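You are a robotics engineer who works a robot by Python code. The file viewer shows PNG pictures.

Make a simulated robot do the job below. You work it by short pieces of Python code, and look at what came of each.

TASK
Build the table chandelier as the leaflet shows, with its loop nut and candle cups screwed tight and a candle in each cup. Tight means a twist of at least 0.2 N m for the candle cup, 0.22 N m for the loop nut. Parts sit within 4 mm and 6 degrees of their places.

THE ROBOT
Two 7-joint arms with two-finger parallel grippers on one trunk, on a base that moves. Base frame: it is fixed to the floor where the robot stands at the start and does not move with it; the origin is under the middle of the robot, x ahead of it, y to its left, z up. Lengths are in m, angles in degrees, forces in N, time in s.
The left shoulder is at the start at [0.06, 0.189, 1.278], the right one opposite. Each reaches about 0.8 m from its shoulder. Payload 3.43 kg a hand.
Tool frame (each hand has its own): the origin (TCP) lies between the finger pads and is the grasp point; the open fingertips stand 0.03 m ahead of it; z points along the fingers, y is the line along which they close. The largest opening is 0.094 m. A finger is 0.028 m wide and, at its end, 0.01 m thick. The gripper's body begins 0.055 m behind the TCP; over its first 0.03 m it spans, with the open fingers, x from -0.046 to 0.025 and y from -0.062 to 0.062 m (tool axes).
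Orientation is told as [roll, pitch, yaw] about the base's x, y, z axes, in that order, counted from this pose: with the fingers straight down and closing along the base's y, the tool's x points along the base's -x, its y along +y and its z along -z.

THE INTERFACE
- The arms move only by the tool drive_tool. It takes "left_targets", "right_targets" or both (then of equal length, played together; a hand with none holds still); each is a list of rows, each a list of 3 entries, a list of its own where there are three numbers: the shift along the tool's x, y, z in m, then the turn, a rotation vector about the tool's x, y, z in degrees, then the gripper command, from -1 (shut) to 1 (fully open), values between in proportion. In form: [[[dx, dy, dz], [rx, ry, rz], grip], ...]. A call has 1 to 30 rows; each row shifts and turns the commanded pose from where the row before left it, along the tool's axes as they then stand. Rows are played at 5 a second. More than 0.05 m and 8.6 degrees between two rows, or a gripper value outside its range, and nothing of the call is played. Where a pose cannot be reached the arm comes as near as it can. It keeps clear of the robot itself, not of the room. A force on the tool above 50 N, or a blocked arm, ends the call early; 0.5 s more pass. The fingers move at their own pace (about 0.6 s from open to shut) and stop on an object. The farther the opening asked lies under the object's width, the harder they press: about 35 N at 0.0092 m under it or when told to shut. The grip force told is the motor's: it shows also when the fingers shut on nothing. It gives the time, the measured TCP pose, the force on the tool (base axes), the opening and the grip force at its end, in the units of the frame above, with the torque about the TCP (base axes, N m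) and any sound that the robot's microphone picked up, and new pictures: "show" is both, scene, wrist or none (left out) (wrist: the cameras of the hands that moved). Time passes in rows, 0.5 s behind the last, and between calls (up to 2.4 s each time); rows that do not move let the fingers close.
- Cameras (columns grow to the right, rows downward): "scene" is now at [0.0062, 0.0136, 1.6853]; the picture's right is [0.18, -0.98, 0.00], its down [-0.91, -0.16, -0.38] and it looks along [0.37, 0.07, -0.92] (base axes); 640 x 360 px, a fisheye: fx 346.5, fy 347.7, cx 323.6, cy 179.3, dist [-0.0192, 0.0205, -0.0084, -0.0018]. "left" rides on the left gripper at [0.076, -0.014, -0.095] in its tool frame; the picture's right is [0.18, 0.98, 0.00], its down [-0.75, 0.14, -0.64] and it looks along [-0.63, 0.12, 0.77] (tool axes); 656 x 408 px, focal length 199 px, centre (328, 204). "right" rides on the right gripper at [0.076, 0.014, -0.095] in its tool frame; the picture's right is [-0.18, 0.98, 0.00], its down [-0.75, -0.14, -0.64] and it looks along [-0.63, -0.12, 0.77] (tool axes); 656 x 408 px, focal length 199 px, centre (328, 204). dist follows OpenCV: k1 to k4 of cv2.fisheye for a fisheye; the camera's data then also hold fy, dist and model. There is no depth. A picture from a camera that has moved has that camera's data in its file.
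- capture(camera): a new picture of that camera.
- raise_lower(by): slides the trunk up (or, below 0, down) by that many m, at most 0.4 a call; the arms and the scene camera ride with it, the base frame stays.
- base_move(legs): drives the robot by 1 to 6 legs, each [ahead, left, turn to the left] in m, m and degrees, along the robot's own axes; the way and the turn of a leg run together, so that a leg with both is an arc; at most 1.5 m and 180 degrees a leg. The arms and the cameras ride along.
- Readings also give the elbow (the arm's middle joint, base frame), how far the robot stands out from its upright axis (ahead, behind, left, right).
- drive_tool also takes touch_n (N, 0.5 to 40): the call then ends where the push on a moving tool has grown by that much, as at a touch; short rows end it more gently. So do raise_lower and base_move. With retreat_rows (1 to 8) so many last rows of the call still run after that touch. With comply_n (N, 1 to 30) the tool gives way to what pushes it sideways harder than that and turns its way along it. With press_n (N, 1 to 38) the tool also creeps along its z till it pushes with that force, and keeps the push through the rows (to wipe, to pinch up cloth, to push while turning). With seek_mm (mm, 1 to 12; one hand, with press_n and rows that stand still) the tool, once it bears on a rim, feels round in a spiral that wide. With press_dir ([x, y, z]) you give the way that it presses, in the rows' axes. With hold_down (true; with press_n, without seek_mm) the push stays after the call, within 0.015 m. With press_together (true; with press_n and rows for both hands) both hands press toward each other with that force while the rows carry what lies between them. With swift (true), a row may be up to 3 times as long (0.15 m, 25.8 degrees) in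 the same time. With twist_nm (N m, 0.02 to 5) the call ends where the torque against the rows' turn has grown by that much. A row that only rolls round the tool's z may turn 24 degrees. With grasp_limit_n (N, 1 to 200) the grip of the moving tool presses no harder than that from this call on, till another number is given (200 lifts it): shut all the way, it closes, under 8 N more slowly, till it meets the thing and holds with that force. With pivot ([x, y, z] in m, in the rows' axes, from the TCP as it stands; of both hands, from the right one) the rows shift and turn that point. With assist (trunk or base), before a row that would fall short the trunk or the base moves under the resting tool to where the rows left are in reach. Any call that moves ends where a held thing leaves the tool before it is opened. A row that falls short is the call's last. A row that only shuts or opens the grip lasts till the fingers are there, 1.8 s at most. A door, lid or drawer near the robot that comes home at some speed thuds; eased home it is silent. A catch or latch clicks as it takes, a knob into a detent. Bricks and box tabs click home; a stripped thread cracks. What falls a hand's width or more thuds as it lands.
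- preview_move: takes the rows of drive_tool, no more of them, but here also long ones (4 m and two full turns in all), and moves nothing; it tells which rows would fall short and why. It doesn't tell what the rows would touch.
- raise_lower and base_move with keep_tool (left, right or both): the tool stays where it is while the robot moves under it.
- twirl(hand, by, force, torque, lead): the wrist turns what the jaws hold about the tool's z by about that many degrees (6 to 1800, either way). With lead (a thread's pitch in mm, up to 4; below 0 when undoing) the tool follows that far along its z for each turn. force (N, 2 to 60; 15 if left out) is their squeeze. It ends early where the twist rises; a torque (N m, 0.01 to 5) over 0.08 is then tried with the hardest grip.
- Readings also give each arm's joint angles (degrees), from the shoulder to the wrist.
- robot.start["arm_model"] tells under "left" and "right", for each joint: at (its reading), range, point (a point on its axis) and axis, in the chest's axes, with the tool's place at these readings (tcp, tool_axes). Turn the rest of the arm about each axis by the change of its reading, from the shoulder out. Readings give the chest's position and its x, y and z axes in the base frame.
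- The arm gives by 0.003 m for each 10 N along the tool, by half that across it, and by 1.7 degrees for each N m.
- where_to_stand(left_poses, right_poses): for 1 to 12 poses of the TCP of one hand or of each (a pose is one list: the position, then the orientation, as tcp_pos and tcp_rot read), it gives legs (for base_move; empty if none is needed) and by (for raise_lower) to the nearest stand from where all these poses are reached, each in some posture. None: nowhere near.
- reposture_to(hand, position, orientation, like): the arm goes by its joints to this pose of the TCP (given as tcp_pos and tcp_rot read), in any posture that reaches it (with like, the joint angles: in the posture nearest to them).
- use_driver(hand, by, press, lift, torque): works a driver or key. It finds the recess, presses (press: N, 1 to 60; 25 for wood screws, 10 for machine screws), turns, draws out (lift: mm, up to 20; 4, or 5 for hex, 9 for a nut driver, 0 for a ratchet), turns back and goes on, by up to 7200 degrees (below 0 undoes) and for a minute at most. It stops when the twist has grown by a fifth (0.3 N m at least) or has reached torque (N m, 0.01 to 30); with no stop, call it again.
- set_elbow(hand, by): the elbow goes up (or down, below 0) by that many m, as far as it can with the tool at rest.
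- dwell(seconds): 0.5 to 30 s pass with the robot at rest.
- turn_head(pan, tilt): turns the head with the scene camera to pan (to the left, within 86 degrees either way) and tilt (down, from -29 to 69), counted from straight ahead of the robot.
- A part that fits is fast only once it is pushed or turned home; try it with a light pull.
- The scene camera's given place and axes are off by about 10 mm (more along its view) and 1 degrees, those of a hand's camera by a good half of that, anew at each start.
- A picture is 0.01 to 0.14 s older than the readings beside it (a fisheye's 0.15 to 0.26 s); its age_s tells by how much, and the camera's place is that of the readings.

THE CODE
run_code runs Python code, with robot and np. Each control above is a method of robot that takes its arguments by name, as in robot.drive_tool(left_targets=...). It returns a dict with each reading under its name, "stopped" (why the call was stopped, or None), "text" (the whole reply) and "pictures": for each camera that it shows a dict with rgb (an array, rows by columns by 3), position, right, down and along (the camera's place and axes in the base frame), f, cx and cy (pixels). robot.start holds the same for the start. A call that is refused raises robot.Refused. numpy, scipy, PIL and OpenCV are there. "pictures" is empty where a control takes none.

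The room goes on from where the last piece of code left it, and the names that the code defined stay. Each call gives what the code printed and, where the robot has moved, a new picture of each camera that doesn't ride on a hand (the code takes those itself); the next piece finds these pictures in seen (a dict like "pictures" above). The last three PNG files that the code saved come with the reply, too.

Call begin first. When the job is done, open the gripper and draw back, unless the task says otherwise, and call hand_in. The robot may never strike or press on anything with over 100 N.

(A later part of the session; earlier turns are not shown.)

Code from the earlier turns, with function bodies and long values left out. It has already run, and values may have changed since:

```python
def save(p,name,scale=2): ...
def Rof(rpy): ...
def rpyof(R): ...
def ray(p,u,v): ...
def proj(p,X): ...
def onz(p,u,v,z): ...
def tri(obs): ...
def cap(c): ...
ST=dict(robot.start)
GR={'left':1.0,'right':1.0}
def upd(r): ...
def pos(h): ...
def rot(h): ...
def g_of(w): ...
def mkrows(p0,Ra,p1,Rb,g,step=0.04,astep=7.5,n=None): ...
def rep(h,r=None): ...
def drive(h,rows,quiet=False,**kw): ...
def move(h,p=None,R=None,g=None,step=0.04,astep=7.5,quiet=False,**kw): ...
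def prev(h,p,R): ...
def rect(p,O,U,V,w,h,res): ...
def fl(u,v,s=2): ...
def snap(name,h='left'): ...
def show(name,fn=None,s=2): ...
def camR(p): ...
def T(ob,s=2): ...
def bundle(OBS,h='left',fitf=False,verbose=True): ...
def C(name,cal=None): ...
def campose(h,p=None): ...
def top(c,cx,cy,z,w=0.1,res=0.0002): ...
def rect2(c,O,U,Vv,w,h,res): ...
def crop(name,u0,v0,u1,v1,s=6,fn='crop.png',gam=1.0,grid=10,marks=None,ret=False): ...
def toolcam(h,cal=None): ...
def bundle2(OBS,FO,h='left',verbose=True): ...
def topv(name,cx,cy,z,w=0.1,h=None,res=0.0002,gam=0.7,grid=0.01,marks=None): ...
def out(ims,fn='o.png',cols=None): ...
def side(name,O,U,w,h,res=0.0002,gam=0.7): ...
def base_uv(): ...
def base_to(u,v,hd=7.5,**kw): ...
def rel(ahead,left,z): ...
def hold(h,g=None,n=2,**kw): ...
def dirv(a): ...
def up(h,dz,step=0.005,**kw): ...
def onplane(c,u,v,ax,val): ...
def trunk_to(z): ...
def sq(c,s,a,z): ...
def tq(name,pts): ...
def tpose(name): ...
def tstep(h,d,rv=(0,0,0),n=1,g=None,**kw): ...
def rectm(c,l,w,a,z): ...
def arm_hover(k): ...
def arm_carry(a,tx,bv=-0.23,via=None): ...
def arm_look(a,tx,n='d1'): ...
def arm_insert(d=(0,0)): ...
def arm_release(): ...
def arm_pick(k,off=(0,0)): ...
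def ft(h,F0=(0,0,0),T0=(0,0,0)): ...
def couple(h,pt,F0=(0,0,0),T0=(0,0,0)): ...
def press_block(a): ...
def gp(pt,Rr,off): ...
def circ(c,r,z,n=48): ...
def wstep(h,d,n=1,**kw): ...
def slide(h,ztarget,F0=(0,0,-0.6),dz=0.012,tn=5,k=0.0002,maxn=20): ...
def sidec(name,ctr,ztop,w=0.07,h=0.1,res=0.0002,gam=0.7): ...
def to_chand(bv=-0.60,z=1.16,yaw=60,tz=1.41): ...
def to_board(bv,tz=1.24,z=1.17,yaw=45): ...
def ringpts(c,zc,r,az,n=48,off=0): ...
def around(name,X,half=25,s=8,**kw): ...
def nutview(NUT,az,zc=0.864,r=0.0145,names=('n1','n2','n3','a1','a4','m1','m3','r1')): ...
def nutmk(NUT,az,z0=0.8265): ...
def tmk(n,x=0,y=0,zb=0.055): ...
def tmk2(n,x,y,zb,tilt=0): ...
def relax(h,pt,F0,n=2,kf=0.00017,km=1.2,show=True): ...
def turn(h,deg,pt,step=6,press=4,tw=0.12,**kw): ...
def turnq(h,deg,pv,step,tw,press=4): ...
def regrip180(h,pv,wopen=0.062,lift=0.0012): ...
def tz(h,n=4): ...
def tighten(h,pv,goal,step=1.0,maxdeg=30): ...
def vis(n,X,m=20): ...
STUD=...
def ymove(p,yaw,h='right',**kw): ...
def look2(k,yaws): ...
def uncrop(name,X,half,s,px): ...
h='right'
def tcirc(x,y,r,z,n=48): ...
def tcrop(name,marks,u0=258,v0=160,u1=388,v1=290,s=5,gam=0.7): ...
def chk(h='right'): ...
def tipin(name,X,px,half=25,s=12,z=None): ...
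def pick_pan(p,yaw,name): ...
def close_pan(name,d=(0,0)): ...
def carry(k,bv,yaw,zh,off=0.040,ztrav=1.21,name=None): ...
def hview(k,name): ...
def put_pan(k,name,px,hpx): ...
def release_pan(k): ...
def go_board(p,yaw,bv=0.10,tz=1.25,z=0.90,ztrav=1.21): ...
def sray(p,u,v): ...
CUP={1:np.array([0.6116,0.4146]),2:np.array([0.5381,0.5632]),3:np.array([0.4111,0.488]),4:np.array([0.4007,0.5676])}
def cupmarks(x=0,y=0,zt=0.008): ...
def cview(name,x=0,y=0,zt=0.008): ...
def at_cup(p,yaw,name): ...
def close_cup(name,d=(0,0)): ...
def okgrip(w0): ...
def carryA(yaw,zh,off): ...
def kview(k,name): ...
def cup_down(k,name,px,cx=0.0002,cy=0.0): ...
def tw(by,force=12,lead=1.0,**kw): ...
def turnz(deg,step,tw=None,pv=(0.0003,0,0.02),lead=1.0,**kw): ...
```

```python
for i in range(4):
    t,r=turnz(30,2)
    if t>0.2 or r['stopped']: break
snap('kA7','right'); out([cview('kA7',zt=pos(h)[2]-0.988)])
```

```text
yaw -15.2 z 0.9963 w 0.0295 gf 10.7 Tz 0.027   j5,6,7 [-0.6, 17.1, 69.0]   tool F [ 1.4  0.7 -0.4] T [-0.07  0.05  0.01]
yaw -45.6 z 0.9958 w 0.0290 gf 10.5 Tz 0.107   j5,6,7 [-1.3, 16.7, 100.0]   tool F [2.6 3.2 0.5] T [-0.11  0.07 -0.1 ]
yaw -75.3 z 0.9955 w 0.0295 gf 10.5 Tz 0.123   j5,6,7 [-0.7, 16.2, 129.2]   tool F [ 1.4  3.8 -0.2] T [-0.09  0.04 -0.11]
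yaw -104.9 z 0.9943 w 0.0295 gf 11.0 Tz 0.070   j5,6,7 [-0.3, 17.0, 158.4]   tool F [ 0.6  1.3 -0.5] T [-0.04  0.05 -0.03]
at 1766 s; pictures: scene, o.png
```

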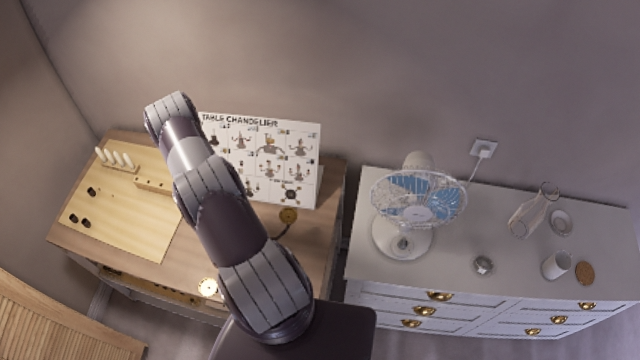

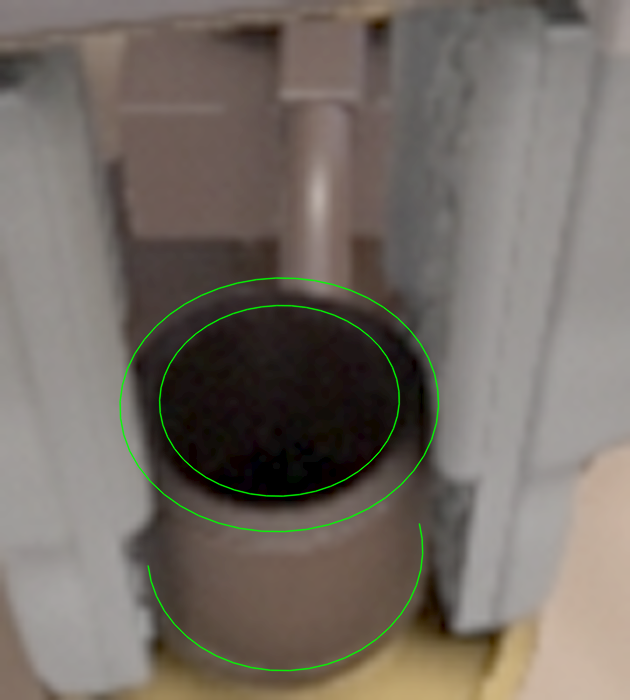

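```python
def rewind(deg,pv=(0.0003,0,0.02)):
    hold(h,g_of(0.046),3,quiet=True)
    n=int(np.ceil(deg/15)); drive(h,[[[0,0,0],[0,0,-deg/n],GR[h]]]*n,pivot=[float(x) for x in pv],quiet=True)
    hold(h,n=2,quiet=True); print('rewound',pos(h),ST['right_tcp_rot'],ST['right_joint angles'])
rewind(300)
snap('kA8','right'); out([cview('kA8',zt=pos(h)[2]-0.988),crop('kA8',258,160,388,320,4,ret=True,gam=0.6,marks=[circ(STUD['A'],0.028,0.958)])])
```

```text
rewound [ 0.5897 -0.0888  0.9953] [0.2, -0.1, -165.3] [44.6, 73.1, 1.7, 87.6, -0.3, 17.8, -141.1]
at 1772 s; pictures: scene, o.png
```

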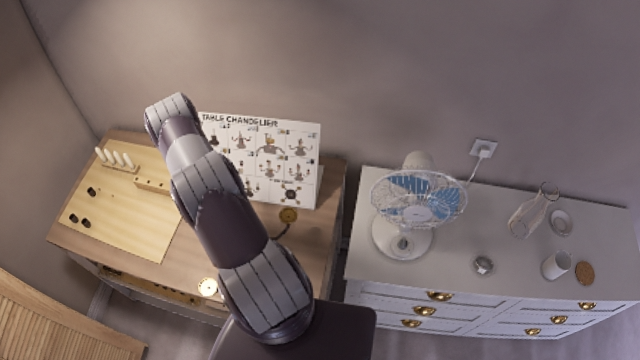

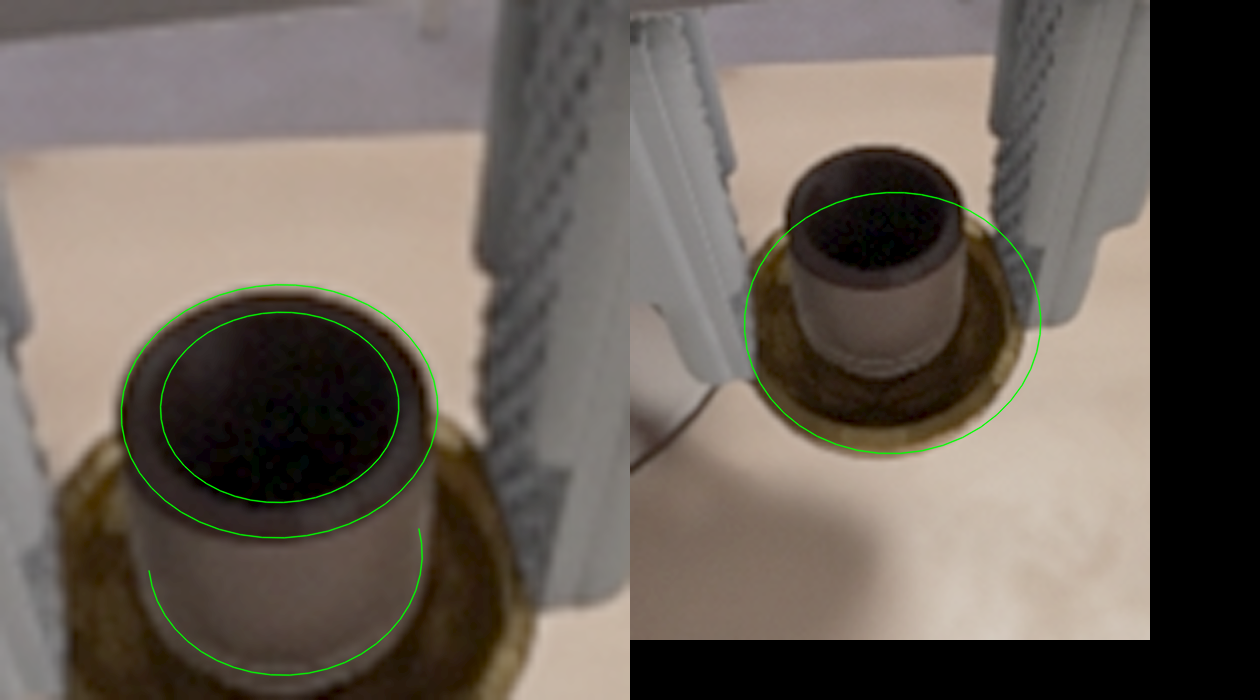

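```python
hold(h,g_of(0.034),2,quiet=True); hold(h,-1,6,quiet=True); hold(h,n=3)
for i in range(10):
    t,r=turnz(30,2)
    if t>0.19 or r['stopped']: break
```

```text
right p [ 0.5893 -0.0889  0.9957] rpy [0.4, 0.1, -165.4] F [-0.8, 0.5, 2.1] T [-0.04, 0.02, -0.01] w 0.0294 gf 10.7 | stop: None
    right joints allow a turn about the tool's z of: [310.0, -30.0] / stops so far: 1
yaw 164.9 z 0.9958 w 0.0293 gf 10.0 Tz 0.087   j5,6,7 [0.1, 17.3, -111.8]   tool F [ 0.4 -2.9 -1.5] T [ 0.05 -0.   -0.09]
yaw 134.8 z 0.9955 w 0.0292 gf 10.5 Tz 0.103   j5,6,7 [-0.2, 17.3, -81.4]   tool F [-1.4 -3.4 -1.9] T [ 0.01  0.01 -0.12]
yaw 104.5 z 0.9952 w 0.0296 gf 11.3 Tz 0.090   j5,6,7 [-1.3, 17.7, -50.0]   tool F [-0.7 -2.8 -1.5] T [-0.04 -0.02 -0.09]
yaw 74.9 z 0.9962 w 0.0297 gf 11.1 Tz 0.057   j5,6,7 [-0.1, 17.4, -21.8]   tool F [-1.4 -0.5 -0.2] T [ 0.03 -0.06 -0.07]
yaw 45.0 z 0.9945 w 0.0296 gf 11.0 Tz 0.080   j5,6,7 [-0.7, 17.4, 9.1]   tool F [-0.4  0.   0.2] T [-0.04  0.03 -0.09]
yaw 14.9 z 0.9949 w 0.0297 gf 11.2 Tz 0.080   j5,6,7 [0.2, 18.0, 37.9]   tool F [-0.6 -1.4 -0.8] T [-0.04  0.01 -0.11]
yaw -15.2 z 0.9963 w 0.0297 gf 11.4 Tz 0.090   j5,6,7 [-0.9, 17.6, 69.4]   tool F [-1.2  0.7 -1.3] T [-0.03 -0.1  -0.1 ]
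yaw -45.0 z 0.9957 w 0.0294 gf 11.5 Tz 0.113   j5,6,7 [-0.8, 18.1, 99.2]   tool F [0.9 2.2 0.1] T [-0.    0.03 -0.1 ]
yaw -75.1 z 0.9955 w 0.0297 gf 11.3 Tz 0.127   j5,6,7 [-0.4, 18.2, 128.7]   tool F [ 2.4  3.9 -1.5] T [-0.02  0.02 -0.12]
yaw -105.2 z 0.9956 w 0.0293 gf 11.3 Tz 0.093   j5,6,7 [-0.2, 17.8, 158.5]   tool F [2.2 1.8 0. ] T [-0.02  0.01 -0.08]
at 1824 s; pictures: scene
```

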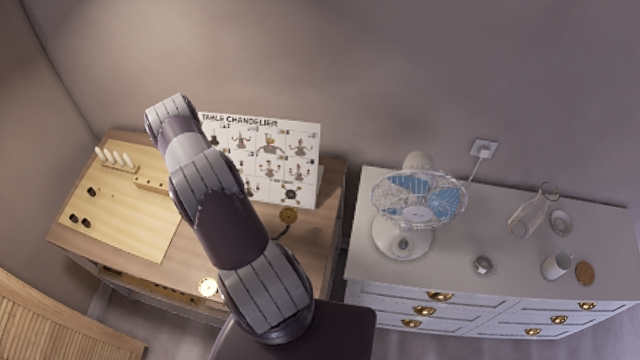

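```python
rewind(300)
snap('kA9','right'); im=cview('kA9',zt=pos(h)[2]-0.988)
hold(h,g_of(0.034),2,quiet=True); hold(h,-1,6,quiet=True); hold(h,n=3)
for i in range(10):
    t,r=turnz(30,2)
    if t>0.19 or r['stopped']: break
out([im])
```

```text
rewound [ 0.5907 -0.0862  0.9961] [0.4, 0.1, -165.5] [44.3, 67.1, 13.9, 80.1, -1.0, 19.1, -140.1]
right p [ 0.5896 -0.089   0.9971] rpy [0.3, -0.1, -165.6] F [-0.6, -1.8, 0.6] T [0.02, 0.04, 0.01] w 0.0295 gf 10.3 | stop: None
    right joints allow a turn about the tool's z of: [310.0, -30.0] / stops so far: 1
yaw 165.0 z 0.9973 w 0.0294 gf 10.0 Tz 0.050   j5,6,7 [-0.1, 19.0, -111.6]   tool F [-0.5  1.4  0.8] T [ 0.04 -0.05 -0.01]
yaw 134.9 z 0.9952 w 0.0299 gf 11.4 Tz 0.110   j5,6,7 [-0.4, 18.9, -81.1]   tool F [-1.1 -2.6 -0. ] T [ 0.05 -0.01 -0.1 ]
yaw 104.8 z 0.9956 w 0.0298 gf 10.6 Tz 0.137   j5,6,7 [-0.5, 18.5, -51.1]   tool F [-1.9 -2.4 -0.3] T [ 0.05 -0.05 -0.12]
yaw 75.0 z 0.9964 w 0.0297 gf 11.1 Tz 0.103   j5,6,7 [-0.7, 18.6, -21.0]   tool F [-0.2 -1.   0.1] T [-0.04  0.06 -0.1 ]
yaw 44.8 z 0.9965 w 0.0297 gf 11.2 Tz 0.123   j5,6,7 [-0.4, 19.0, 8.9]   tool F [-1.6 -1.1  0.1] T [-0.01  0.01 -0.12]
yaw 14.8 z 0.9965 w 0.0296 gf 11.0 Tz 0.090   j5,6,7 [-0.6, 18.6, 39.0]   tool F [-1.  -0.8 -0.7] T [-0.01  0.02 -0.1 ]
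yaw -15.0 z 0.9967 w 0.0296 gf 10.4 Tz 0.110   j5,6,7 [-1.0, 19.0, 69.4]   tool F [-0.5  0.7 -0.5] T [ 0.    0.01 -0.08]
yaw -45.0 z 0.9965 w 0.0292 gf 10.7 Tz 0.093   j5,6,7 [-0.6, 18.9, 99.0]   tool F [-0.4  2.2  0.2] T [ 0.01 -0.06 -0.06]
yaw -75.0 z 0.9968 w 0.0293 gf 10.4 Tz 0.107   j5,6,7 [-0.7, 18.5, 129.0]   tool F [3.6 3.6 0. ] T [-0.01  0.02 -0.07]
yaw -105.3 z 0.9964 w 0.0292 gf 10.5 Tz 0.070   j5,6,7 [-0.2, 18.1, 158.7]   tool F [ 1.3  1.3 -0.3] T [-0.05  0.03 -0.08]
at 1881 s; pictures: scene, o.png
```

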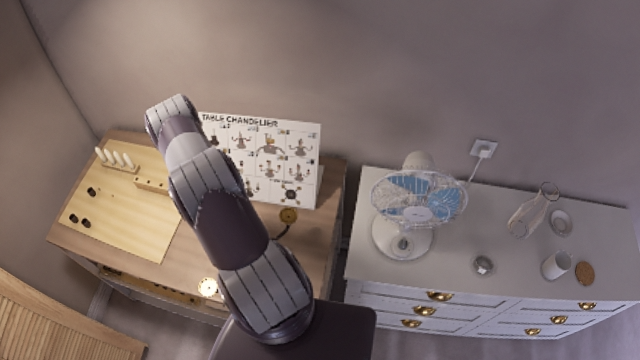

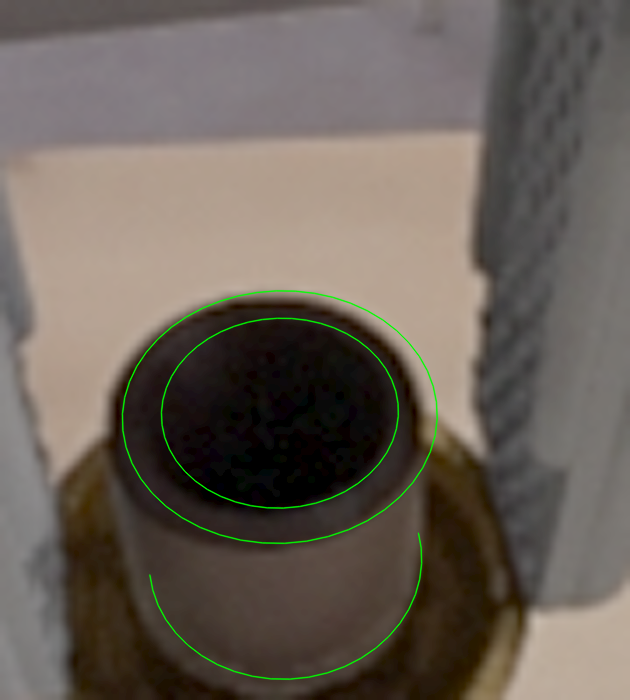

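```python
rewind(300)
snap('kA10','right')
print([k for k in ST if not k.startswith(('left_','right_'))])
out([crop(n,280,185,360,285,5,ret=True,gam=0.55) for n in ['kA3','kA4','kA8','kA9','kA10']],cols=3)
```

```text
rewound [ 0.5888 -0.0883  0.9956] [0.2, 0.0, -165.6] [44.2, 68.0, 12.3, 81.1, -0.7, 18.8, -140.2]
['stopped', 'text', 'clock', 'trunk travel left (down, up)', 'robot x, y, heading', 'stands out', 'chest position', 'chest axes', 'head pan, tilt', 'pictures', 'arm_model', "right joints allow a turn about the tool's z of", "left joints allow a turn about the tool's z of", 'left hand out of reach, approached as far as the arm can', 'right hand out of reach, approached as far as the arm can', 'stopped in row 7 (left hand)', 'the left tool went since the first touch', 'stopped in row 3 (left hand)', 'stopped in row 10 (left hand)', 'stopped in row 9 (left hand)', 'stopped in row 6 (left hand)', 'stopped in row 4 (left hand)', 'stops so far', 'stopped in leg 1', 'stopped in row 11 (right hand)', 'stopped in row 8 (right hand)', 'stopped in row 13 (right hand)', 'stopped in row 7 (right hand)', 'stopped in row 6 (right hand)', 'stopped in row 17 (right hand)', 'stopped in row 9 (right hand)', 'stopped in row 10 (right hand)', 'fingers rolled', 'strokes']
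at 1888 s; pictures: scene, o.png
```

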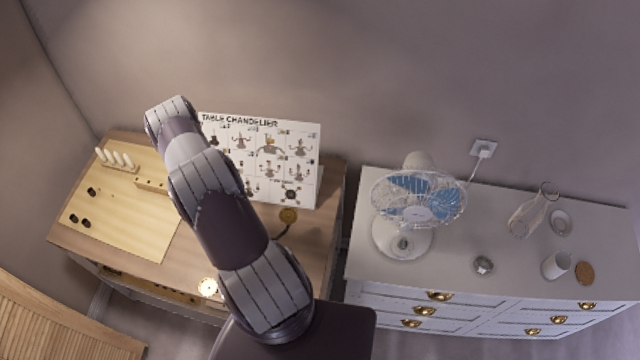

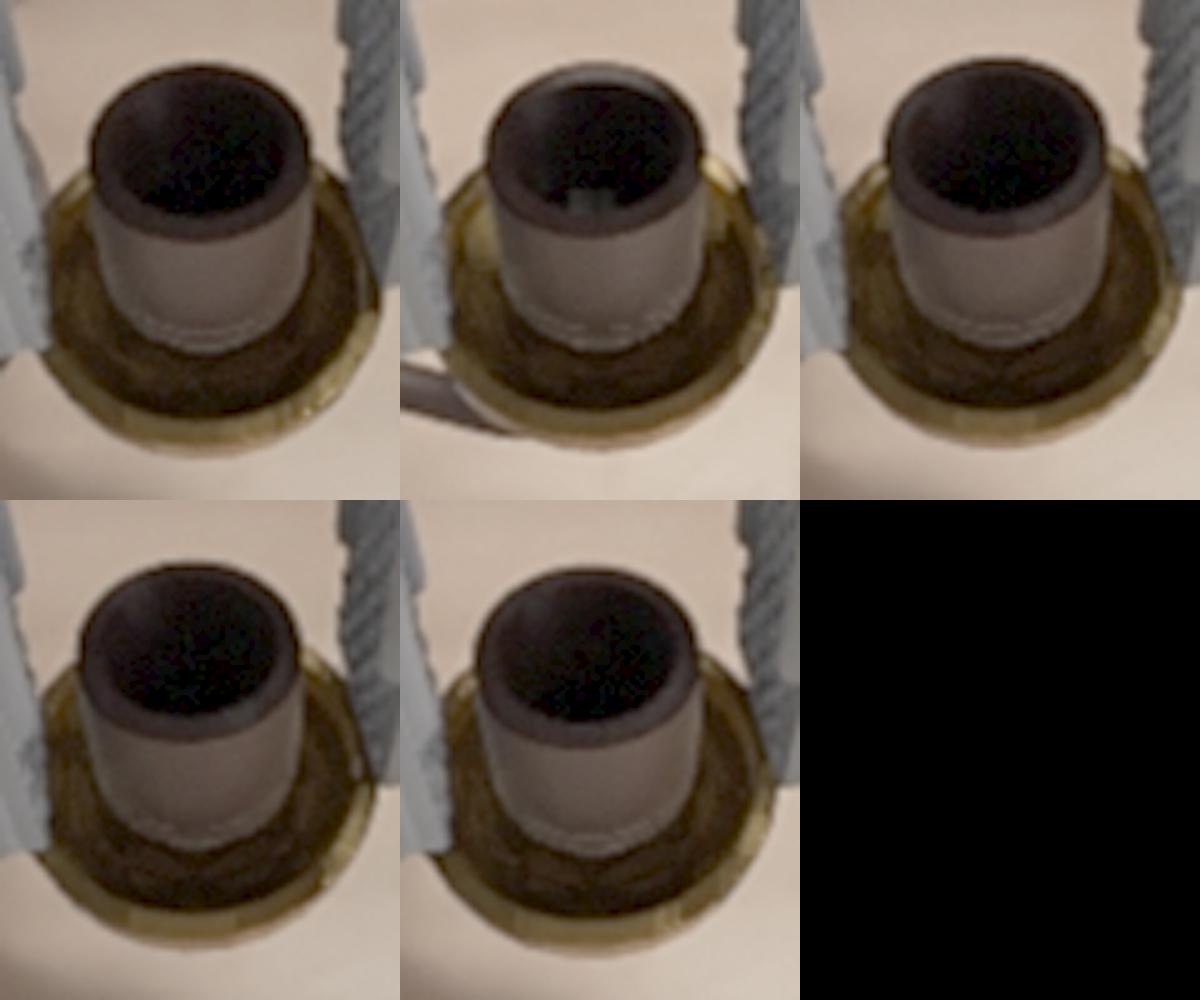

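```python
hold(h,g_of(0.034),2,quiet=True); hold(h,-1,6,quiet=True,grasp_limit_n=200); hold(h,n=3)
def series(n=6):
    v=[]
    for i in range(n):
        r=upd(robot.dwell(seconds=0.5)); v.append(r['right_ft_torque'][2])
    return v
print(series(4))
r=drive(h,[[[0,0,0],[0,0,0.2],-1]]*30,pivot=[0.0003,0,0.02],twist_nm=0.3)
print(r['text'])
print(series(8))
```

```text
right p [ 0.5891 -0.0875  0.9969] rpy [0.2, -0.2, -165.0] F [-1.3, -1.0, 0.1] T [0.03, 0.06, -0.01] w 0.0288 gf 34.7 | stop: None
    right joints allow a turn about the tool's z of: [310.0, -30.0] / stops so far: 1
[0.0, 0.03, 0.01, 0.01]
right p [ 0.5894 -0.0877  0.9969] rpy [0.2, 0.0, -166.0] F [-0.5, -2.1, 0.5] T [0.05, 0.05, -0.06] w 0.0288 gf 34.8 | stop: stopped in row 7 (right hand): the torque grew by the amount asked; the commanded pose is now the measured one
    right joints allow a turn about the tool's z of: [310.0, -30.0] / stops so far: 1 / stopped in row 7 (right hand): the torque grew by the amount asked; the commanded pose is now the measured one
clock: 1895.1
left_tcp_pos: [-0.2749, -0.5968, 1.2637]
left_tcp_rot: [0.0, -0.3, -157.4]
left_contact_force: [-0.2, -0.3, 1.0]
left_ft_torque: [0.03, 0.0, 0.02]
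left_grip_width: 0.0937
left_finger_force: 0.0
left_joint angles: [108.4, 9.2, 7.7, 135.8, 0.1, 27.0, -3.5]
left_elbow: [-0.1348, -0.5289, 1.6966]
right_tcp_pos: [0.5894, -0.0877, 0.9969]
right_tcp_rot: [0.2, 0.0, -166.0]
right_contact_force: [-0.5, -2.1, 0.5]
right_ft_torque: [0.05, 0.05, -0.06]
right_grip_width: 0.0288
right_finger_force: 34.8
right_joint angles: [44.4, 67.8, 12.4, 81.2, -0.5, 18.9, -140.2]
right_elbow: [0.5184, -0.1824, 1.4472]
right joints allow a turn about the tool's z of: [310.0, -30.0]
trunk travel left (down, up): [-0.967, 0.023]
robot x, y, heading: [0.1567, -0.5108, 97.7]
stands out: [0.42, 0.258, 0.486, 0.594]
chest position: [0.155, -0.5165, 1.3949]
chest axes: [[-0.135, 0.9908, -0.0002], [-0.9908, -0.135, 0.0003], [0.0003, 0.0002, 1.0]]
head pan, tilt: [-79.9, 55.1]
stops so far: 1
stopped in row 7 (right hand): the torque grew by the amount asked; the commanded pose is now the measured one
[-0.03, -0.02, -0.05, -0.02, -0.02, -0.05, 0.0, -0.04]
at 1899 s; pictures: scene
```

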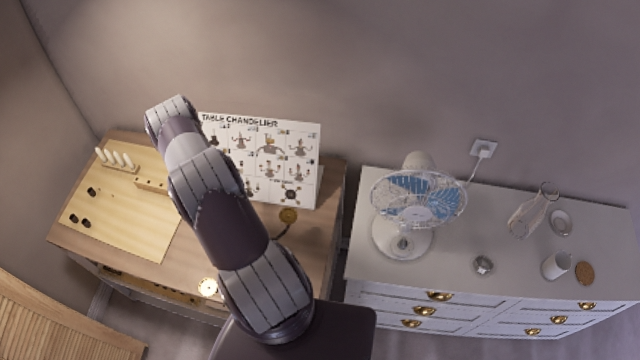

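```python
log=tighten(h,[0.0003,0,0.02],0.30,step=0.2,maxdeg=3)
print(series(6))
```

```text
0.2 yaw -166.0 Tz -0.020 [-2.0, -1.8, 0.0] 0.0288 
  0.4 yaw -166.1 Tz 0.127 [1.0, 0.3, 0.4] 0.0288 
  0.6 yaw -166.3 Tz 0.060 [0.3, -1.3, 1.6] 0.0288 
  0.8 yaw -166.3 Tz 0.060 [0.4, -0.9, 0.7] 0.0288 
  1.0 yaw -166.6 Tz 0.127 [-0.9, -1.5, 0.0] 0.0288 
  1.2 yaw -166.6 Tz 0.110 [-1.1, -1.7, 1.0] 0.0288 
  1.4 yaw -167.0 Tz 0.147 [2.1, -0.5, 0.1] 0.0288 
  1.6 yaw -167.3 Tz 0.090 [-0.5, -1.4, -0.2] 0.0288 
  1.8 yaw -167.3 Tz 0.067 [-0.3, -1.2, 0.9] 0.0288 
  2.0 yaw -167.7 Tz 0.137 [0.8, -1.3, -0.2] 0.0288 
  2.2 yaw -167.9 Tz 0.150 [1.3, -0.4, -0.1] 0.0288 
  2.4 yaw -168.0 Tz 0.100 [1.0, -0.2, 0.1] 0.0288 
  2.6 yaw -168.3 Tz 0.080 [-0.9, -2.2, 0.5] 0.0288 
  2.8 yaw -168.3 Tz 0.077 [-0.6, -2.8, 0.6] 0.0288 
  3.0 yaw -168.5 Tz 0.150 [1.3, 0.4, 1.7] 0.0288 
[0.13, 0.11, 0.13, 0.13, 0.09, 0.08]
at 1930 s; pictures: scene
```

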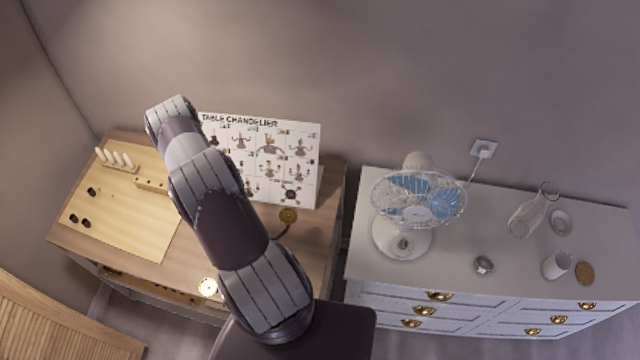

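```python
for st in (0.6,0.9):
    r=drive(h,[[[0,0,0],[0,0,st],-1]],pivot=[0.0003,0,0.02],quiet=True)
    print(st,ST['right_tcp_rot'],ST['right_ft_torque'],ST['right_contact_force'],ST['right_grip_width'],ST['clock'])
    print('  ',series(8),ST['clock'],ST['right_tcp_rot'])
```

```text
0.6 [0.2, -0.2, -168.8] [0.15, -0.07, 0.26] [1.0, -0.1, 1.1] 0.0288 1930.8
   [0.14, 0.14, 0.06, 0.14, 0.09, 0.13, 0.1, 0.07] 1934.9 [0.3, -0.2, -169.2]
0.9 [0.3, -0.2, -169.6] [-0.07, -0.02, 0.31] [-0.2, -1.4, 0.0] 0.0288 1935.3
   [0.16, 0.12, 0.13, 0.11, 0.15, 0.11, 0.09, 0.13] 1939.3 [0.2, -0.1, -170.1]
at 1939 s; pictures: scene
```

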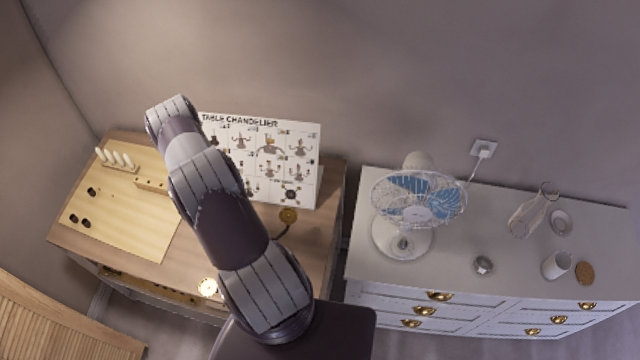

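```python
def stepz(st,n=3,rows=1):
    r=drive(h,[[[0,0,0],[0,0,st/rows],-1]]*rows,pivot=[0.0003,0,0.02],quiet=True)
    ex=[l for l in r['text'].split('\n') if any(s in l for s in('sound','heard','crack','click','reach'))]
    t0=ST['right_ft_torque'][2]; y0=ST['right_tcp_rot'][2]; s=series(n)
    print('%5.1f yaw %.1f->%.1f  T %.2f'%(st,y0,ST['right_tcp_rot'][2],t0),s,ST['right_grip_width'],ex or ''); return t0,s
for st in (-0.3,-0.3,-0.3,-0.3,-0.5,-0.5,-0.7,-0.7,-0.9,-0.9,-1.2,-1.2):
    stepz(st)
```

```text
-0.3 yaw -170.1->-170.2  T 0.08 [0.06, 0.07, 0.01] 0.0288 
 -0.3 yaw -170.0->-169.6  T -0.18 [-0.08, -0.06, -0.04] 0.0288 
 -0.3 yaw -169.6->-169.6  T 0.02 [-0.03, 0.0, -0.04] 0.0288 
 -0.3 yaw -169.5->-169.2  T -0.16 [-0.08, -0.08, -0.03] 0.0288 
 -0.5 yaw -168.9->-168.8  T -0.14 [-0.07, -0.06, -0.05] 0.0288 
 -0.5 yaw -168.6->-168.4  T -0.16 [-0.1, -0.04, -0.02] 0.0288 
 -0.7 yaw -167.6->-167.4  T -0.10 [-0.05, 0.0, -0.03] 0.0289 
 -0.7 yaw -167.0->-166.9  T -0.08 [-0.07, -0.08, -0.05] 0.0289 
 -0.9 yaw -165.9->-165.8  T -0.10 [-0.05, -0.03, -0.01] 0.0288 
 -0.9 yaw -165.1->-165.0  T -0.09 [-0.07, -0.04, -0.03] 0.0285 
 -1.2 yaw -164.4->-164.2  T -0.15 [-0.14, -0.08, -0.04] 0.0283 
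 -1.2 yaw -163.2->-162.7  T -0.31 [-0.14, -0.1, -0.08] 0.0283
at 1962 s; pictures: scene
```

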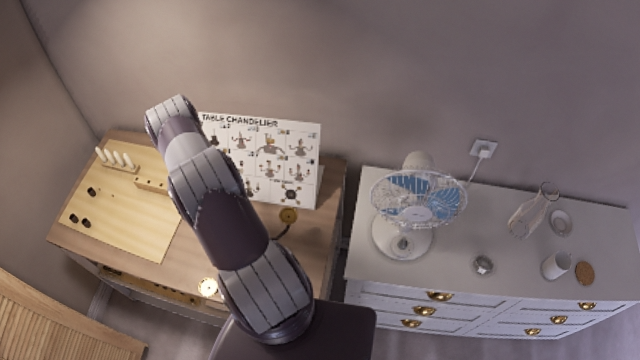

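```python
print(series(3))
def final(tw=0.4,step=0.4,n=20):
    y0=ST['right_tcp_rot'][2]; t0=tz(h,2)
    r=drive(h,[[[0,0,0],[0,0,step],-1]]*n,pivot=[0.0003,0,0.02],twist_nm=tw,quiet=True)
    ex=[l for l in r['text'].split('\n') if any(s in l for s in('sound','heard','crack','click','reach'))]
    print('from T %.2f turned %.1f'%(t0,y0-ST['right_tcp_rot'][2]),r['stopped'],ST['right_grip_width'],ST['right_ft_torque'],ST['right_contact_force'],ex or ''); return r
stepz(0.2)
final(0.4); final(0.4)
stepz(1.2)
```

```text
[-0.07, -0.02, -0.06]
  0.2 yaw -162.7->-162.6  T -0.07 [-0.05, -0.08, -0.02] 0.0283 
from T -0.02 turned 1.7 stopped in row 6 (right hand): the torque grew by the amount asked; the commanded pose is now the measured one 0.0283 [0.0, -0.01, -0.01] [0.9, 0.1, 0.6] 
from T 0.04 turned 7.1 None 0.0283 [0.03, -0.03, 0.48] [4.0, -0.4, -0.5] 
  1.2 yaw -172.7->-173.5  T 0.52 [0.28, 0.19, 0.12] 0.0283
at 1981 s; pictures: scene
```

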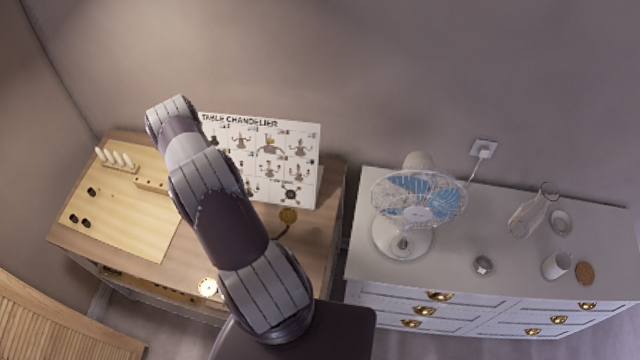

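```python
def release_cup(k):
    hold(h,n=8,quiet=True)
    hold(h,g_of(0.036),2,quiet=True); hold(h,g_of(0.052),2,quiet=True)
    up(h,0.045,0.009,quiet=True)
    snap('e'+k,'right')
    ims=[topv('e'+k,STUD[k][0],STUD[k][1],z,0.08,res=0.00016,marks=[circ(STUD[k],r,z)]) for z,r in((0.988,0.0146),(0.958,0.028))]
    up(h,1.21-pos(h)[2],0.03,quiet=True); print(pos(h),ST['right_joint angles'])
    ymove(pos(h),45,quiet=True); print(ST['right_tcp_rot'],ST['right_joint angles'])
    return ims
ims=release_cup('A')
p=CUP[2]; go_board(p,45,bv=0.10,z=0.92)
snap('k2a','right')
out(ims+[topv('k2a',p[0],p[1],0.862,0.08,res=0.00016,marks=[circ(p,0.0146,0.862)])])
```

```text
[ 0.5902 -0.0873  1.2119] [44.5, 37.4, 7.9, 96.5, 0.0, 38.3, -133.3]
[-0.1, 0.0, 44.7] [44.4, 36.3, 10.2, 95.3, -0.2, 38.2, 8.8]
base [ 0.084   0.0921 97.4   ] None chest z 1.3949
right p [0.5373 0.565  0.92  ] rpy [-0.1, 0.2, 45.2] F [0.1, -0.5, -0.2] T [0.0, -0.05, 0.01] w 0.0517 gf 0.1 | stop: None
    right joints allow a turn about the tool's z of: [160.0, -180.0] / stops so far: 1
at 2002 s; pictures: scene, o.png
```

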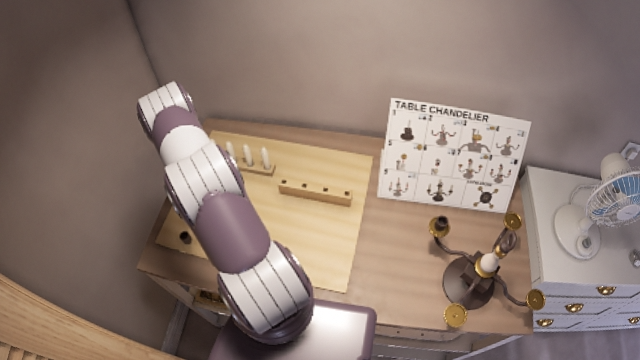

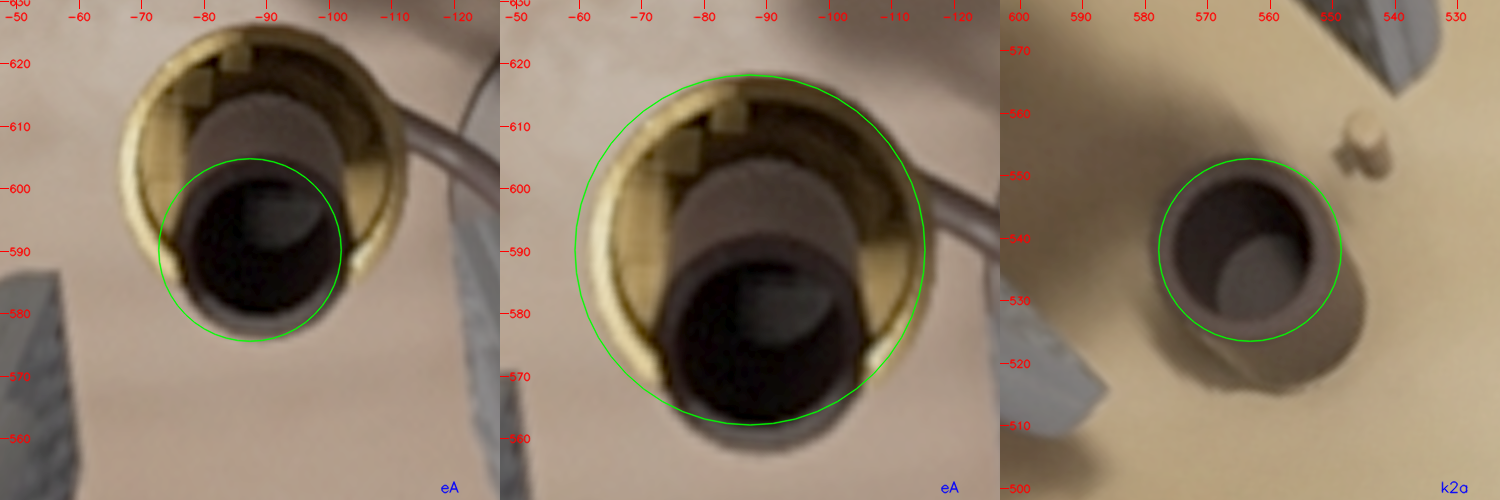

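```python
STUD['A']=np.array([0.5905,-0.0890])
out([at_cup(np.array([0.5383,0.5641]),0,'k2')])
```

```text
right p [0.5404 0.5634 0.8689] rpy [0.4, -0.2, 0.1] F [0.1, 0.6, -0.1] T [-0.02, 0.01, 0.02] w 0.0505 gf 0.0 | stop: None
at 2008 s; pictures: scene, o.png
```

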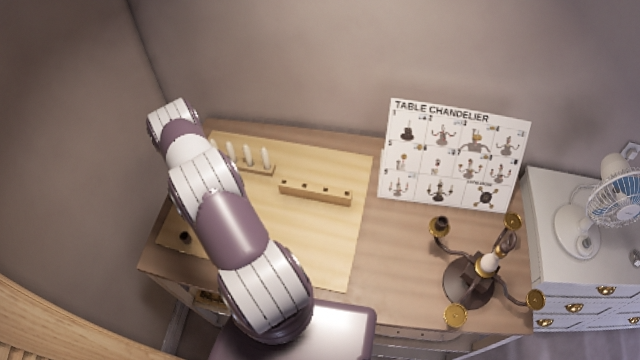

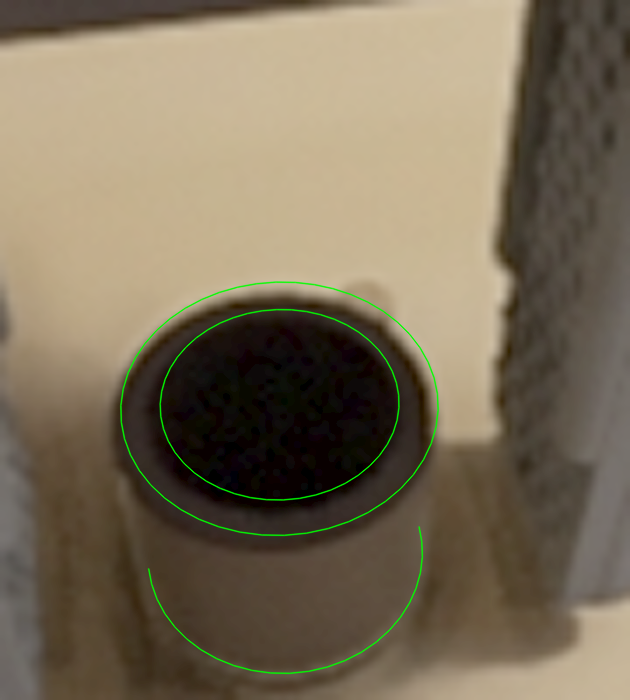

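```python
out([close_cup('k2',(0.0012,0.0007))])
```

```text
right p [0.5387 0.5644 0.8678] rpy [0.4, 0.0, 0.2] F [1.0, -0.5, 0.2] T [0.0, 0.0, 0.03] w 0.0289 gf 34.4 | stop: None
right p [0.5387 0.5655 0.8832] rpy [0.4, 0.0, 0.2] F [0.1, 0.1, -0.8] T [0.02, 0.0, 0.01] w 0.0289 gf 35.2 | stop: None
grip 0.0289 35.6 [0.5392 0.5645 0.9136] [0.4, 0.0, 0.2]
at 2015 s; pictures: scene, o.png
```

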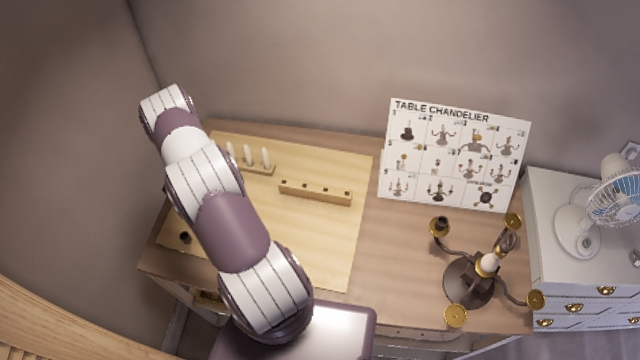

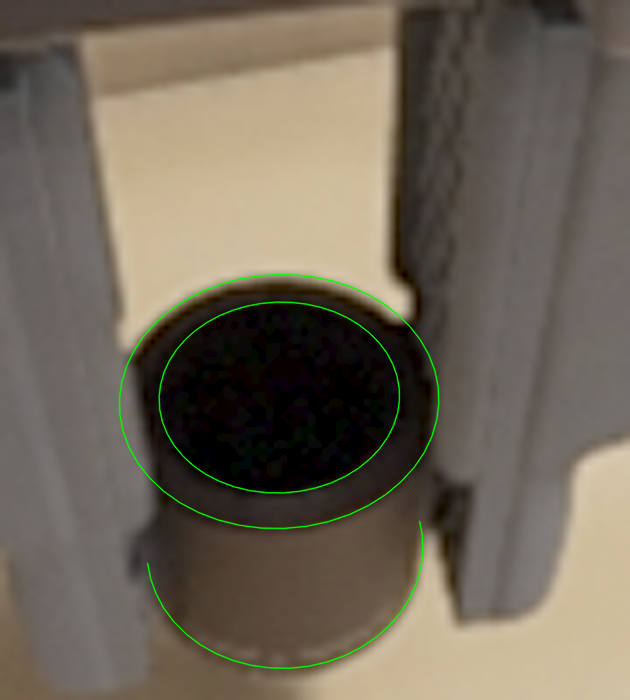

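```python
carry('D',-0.66,-172,1.008,off=0.026,ztrav=1.22); kview('D','kD')
```

```text
grip 0.0289 35.1 [0.538  0.564  1.0305] [0.4, 0.0, 0.2]
grip 0.0289 35.4 [0.4346 0.4606 1.2206] [-0.2, -0.1, 45.1]
base [ 0.0803 -0.6569 96.7   ] None chest z 1.397
grip 0.0289 34.8 [ 0.526  -0.2859  1.2202] [-0.2, -0.1, 44.6]
grip 0.0289 35.2 [ 0.6393 -0.2974  1.0485] [-0.1, -0.1, -172.1]
right p [ 0.6363 -0.2983  1.008 ] rpy [-0.1, -0.1, -172.1] F [0.1, 0.0, -0.6] T [-0.02, 0.01, 0.01] w 0.0289 gf 35.3 | stop: None
    right joints allow a turn about the tool's z of: [310.0, -20.0] / stops so far: 1
[55.1, 57.3, 25.1, 84.5, 0.6, 13.2, -147.0] [0.5637, -0.3607, 1.4691] [0.1645, -0.6395, 1.3974]
at 2036 s; pictures: scene, o.png
```

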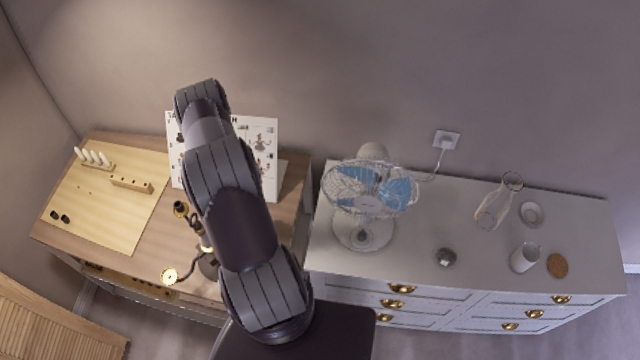

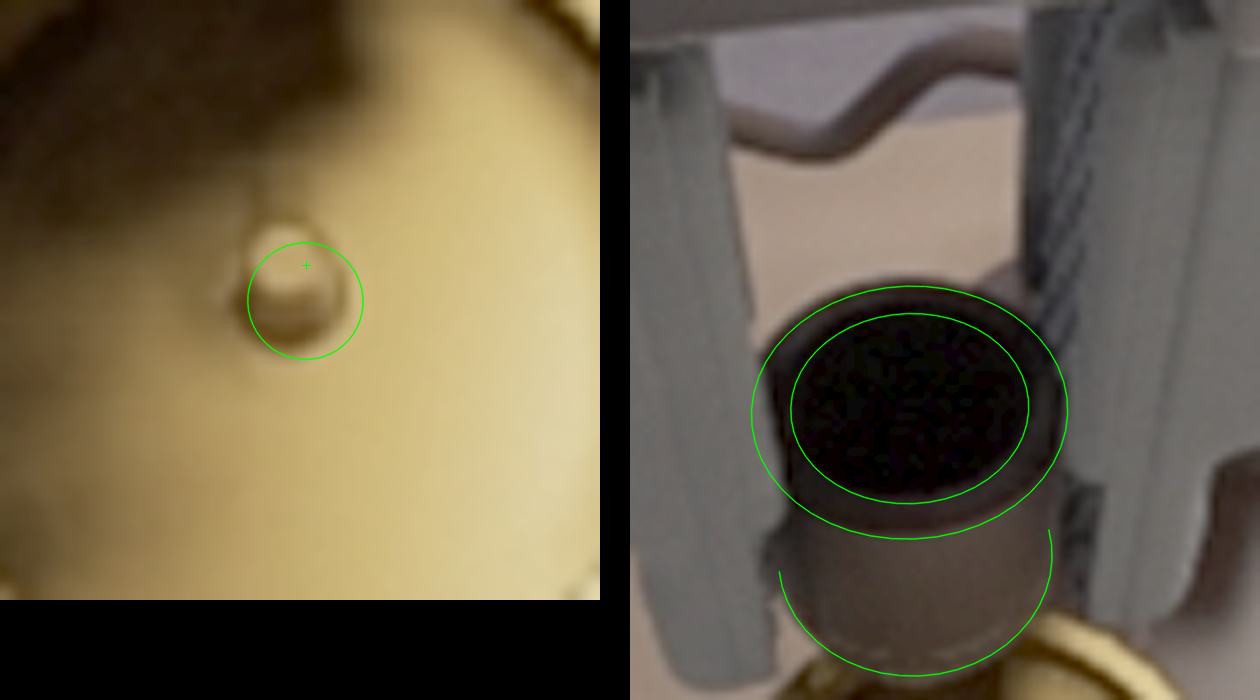

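```python
F0=cup_down('D','kD',(288,262),cx=-0.0002)
print(ST['right_joint angles'])
```

```text
tip world [ 0.6633 -0.2942  0.9585] tool [ 0.0267 -0.0014  0.0492]
F0 [-0.8 -0.4 -1. ] [ 0.6634 -0.2929  1.0102]
stopped False
right p [ 0.6635 -0.2918  0.9996] rpy [0.2, -0.1, -172.2] F [1.4, -0.7, 2.2] T [0.07, 0.1, -0.03] w 0.0289 gf 35.0 | stop: None
[56.9, 62.2, 22.3, 78.1, -0.4, 17.5, -147.7]
at 2043 s; pictures: scene
```

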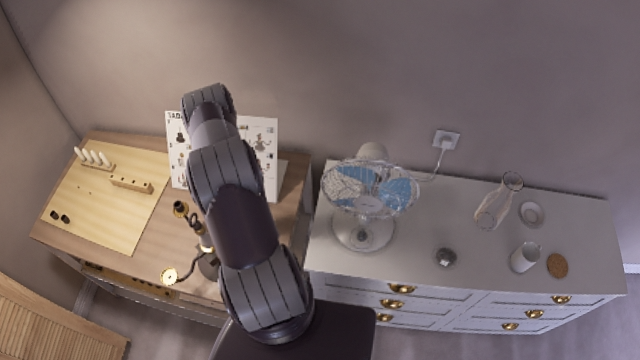

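```python
def start_thread(pv=(0,0,0.03)):
    r=turnq(h,150,list(pv),7.5,0.2,press=2); print(ST['right_joint angles'])
    if not r['stopped']:
        r=turnq(h,150,list(pv),7.5,0.2,press=2); print(ST['right_joint angles'])
    hold(h,n=5,quiet=True); ft(h)
    # light pull: is it caught?
    up(h,0.0012,0.0012,quiet=True); hold(h,n=6,quiet=True); print('pull',pos(h),ST['right_contact_force'],ST['right_ft_torque'])
start_thread((-0.0002,0,0.03))
```

```text
turn [ 0.6641 -0.2924  0.9985] [0.0, 0.0, 37.8] 0.0289 35.6  []   tool F [-0.9 -1.5 -0.3] T [-0.16  0.13  0.01]
[57.0, 61.2, 24.3, 77.1, 0.0, 17.4, 1.9]
turn [ 0.6623 -0.2932  0.9967] [0.1, 0.1, -111.7] 0.0289 34.5  []   tool F [ 0.5  1.2 -2.1] T [ 0.15 -0.05 -0.03]
[56.9, 60.6, 25.9, 75.7, 0.0, 17.7, 151.6]
   tool F [ 0.5  1.1 -2.5] T [ 0.21 -0.05  0.02]
pull [ 0.6621 -0.2934  0.9969] [2.4, -0.3, -1.2] [0.02, 0.09, 0.02]
at 2055 s; pictures: scene
```

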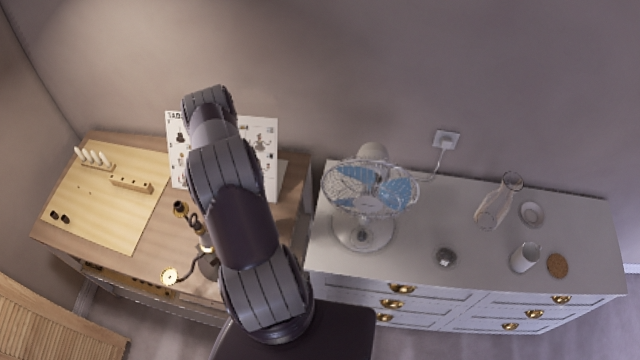

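```python
up(h,0.0008,0.0012,quiet=True); hold(h,n=6,quiet=True); print('pull',pos(h),ST['right_contact_force'],ST['right_ft_torque'])
Fz=ST['right_contact_force'][2]
up(h,-0.0009,0.0012,quiet=True); hold(h,n=4,quiet=True); print('back',pos(h),ST['right_contact_force'],ST['right_ft_torque'])
assert Fz<-2.0
rewind(120,pv=(-0.0002,0,0.03))
snap('kD2','right'); im=cview('kD2',zt=0.0065)
r=tw(720)
snap('kD3','right'); out([im,cview('kD3',zt=0.0065)])
```

```text
pull [ 0.6619 -0.2932  0.9972] [-0.1, 0.0, -3.2] [0.01, -0.03, 0.01]
back [ 0.662  -0.2933  0.9969] [1.1, -0.4, -1.2] [0.02, 0.02, -0.01]
rewound [ 0.6635 -0.2911  0.9984] [-0.1, -0.2, 8.1] [56.8, 60.2, 26.5, 75.3, -0.8, 17.9, 32.6]
right p [ 0.6638 -0.2918  0.998 ] rpy [-0.5, -0.3, 8.0] F [0.1, -0.1, -0.3] T [0.01, -0.02, 0.0] w 0.0451 gf 0.0 | stop: None
    clock: 2111.7 / stops so far: 1 / fingers rolled: 720.0 / strokes: 6
[56.7, 57.8, 32.2, 70.8, -1.8, 19.2, 33.7]
at 2112 s; pictures: scene, o.png
```

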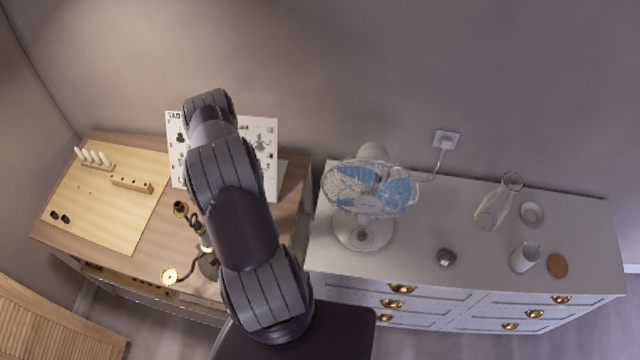

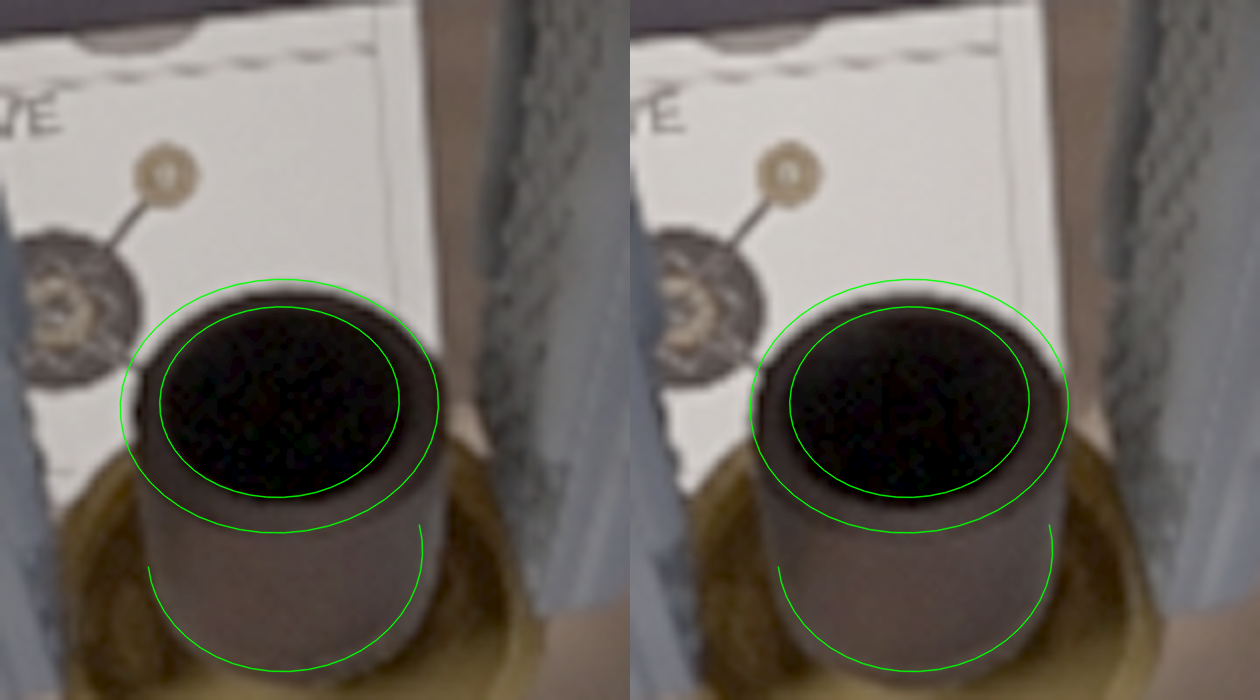

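```python
r=tw(900)
snap('kD4','right'); out([cview('kD4',zt=pos(h)[2]-0.988)]+[crop(n,280,185,360,285,6,ret=True,gam=0.55) for n in ['kD3','kD4']])
```

```text
right p [ 0.6616 -0.293   0.9981] rpy [-0.4, -0.2, 7.8] F [0.5, -0.5, -0.6] T [0.0, 0.01, -0.01] w 0.0458 gf 0.1 | stop: it turns too hard, or the strokes slip, at about 0.44 N m
    clock: 2164.6 / stops so far: 1 / fingers rolled: 539.0 / strokes: 7 / stopped: it turns too hard, or the strokes slip, at about 0.44 N m
[56.7, 56.6, 34.3, 69.7, -1.4, 19.6, 33.5]
at 2165 s; pictures: scene, o.png
```

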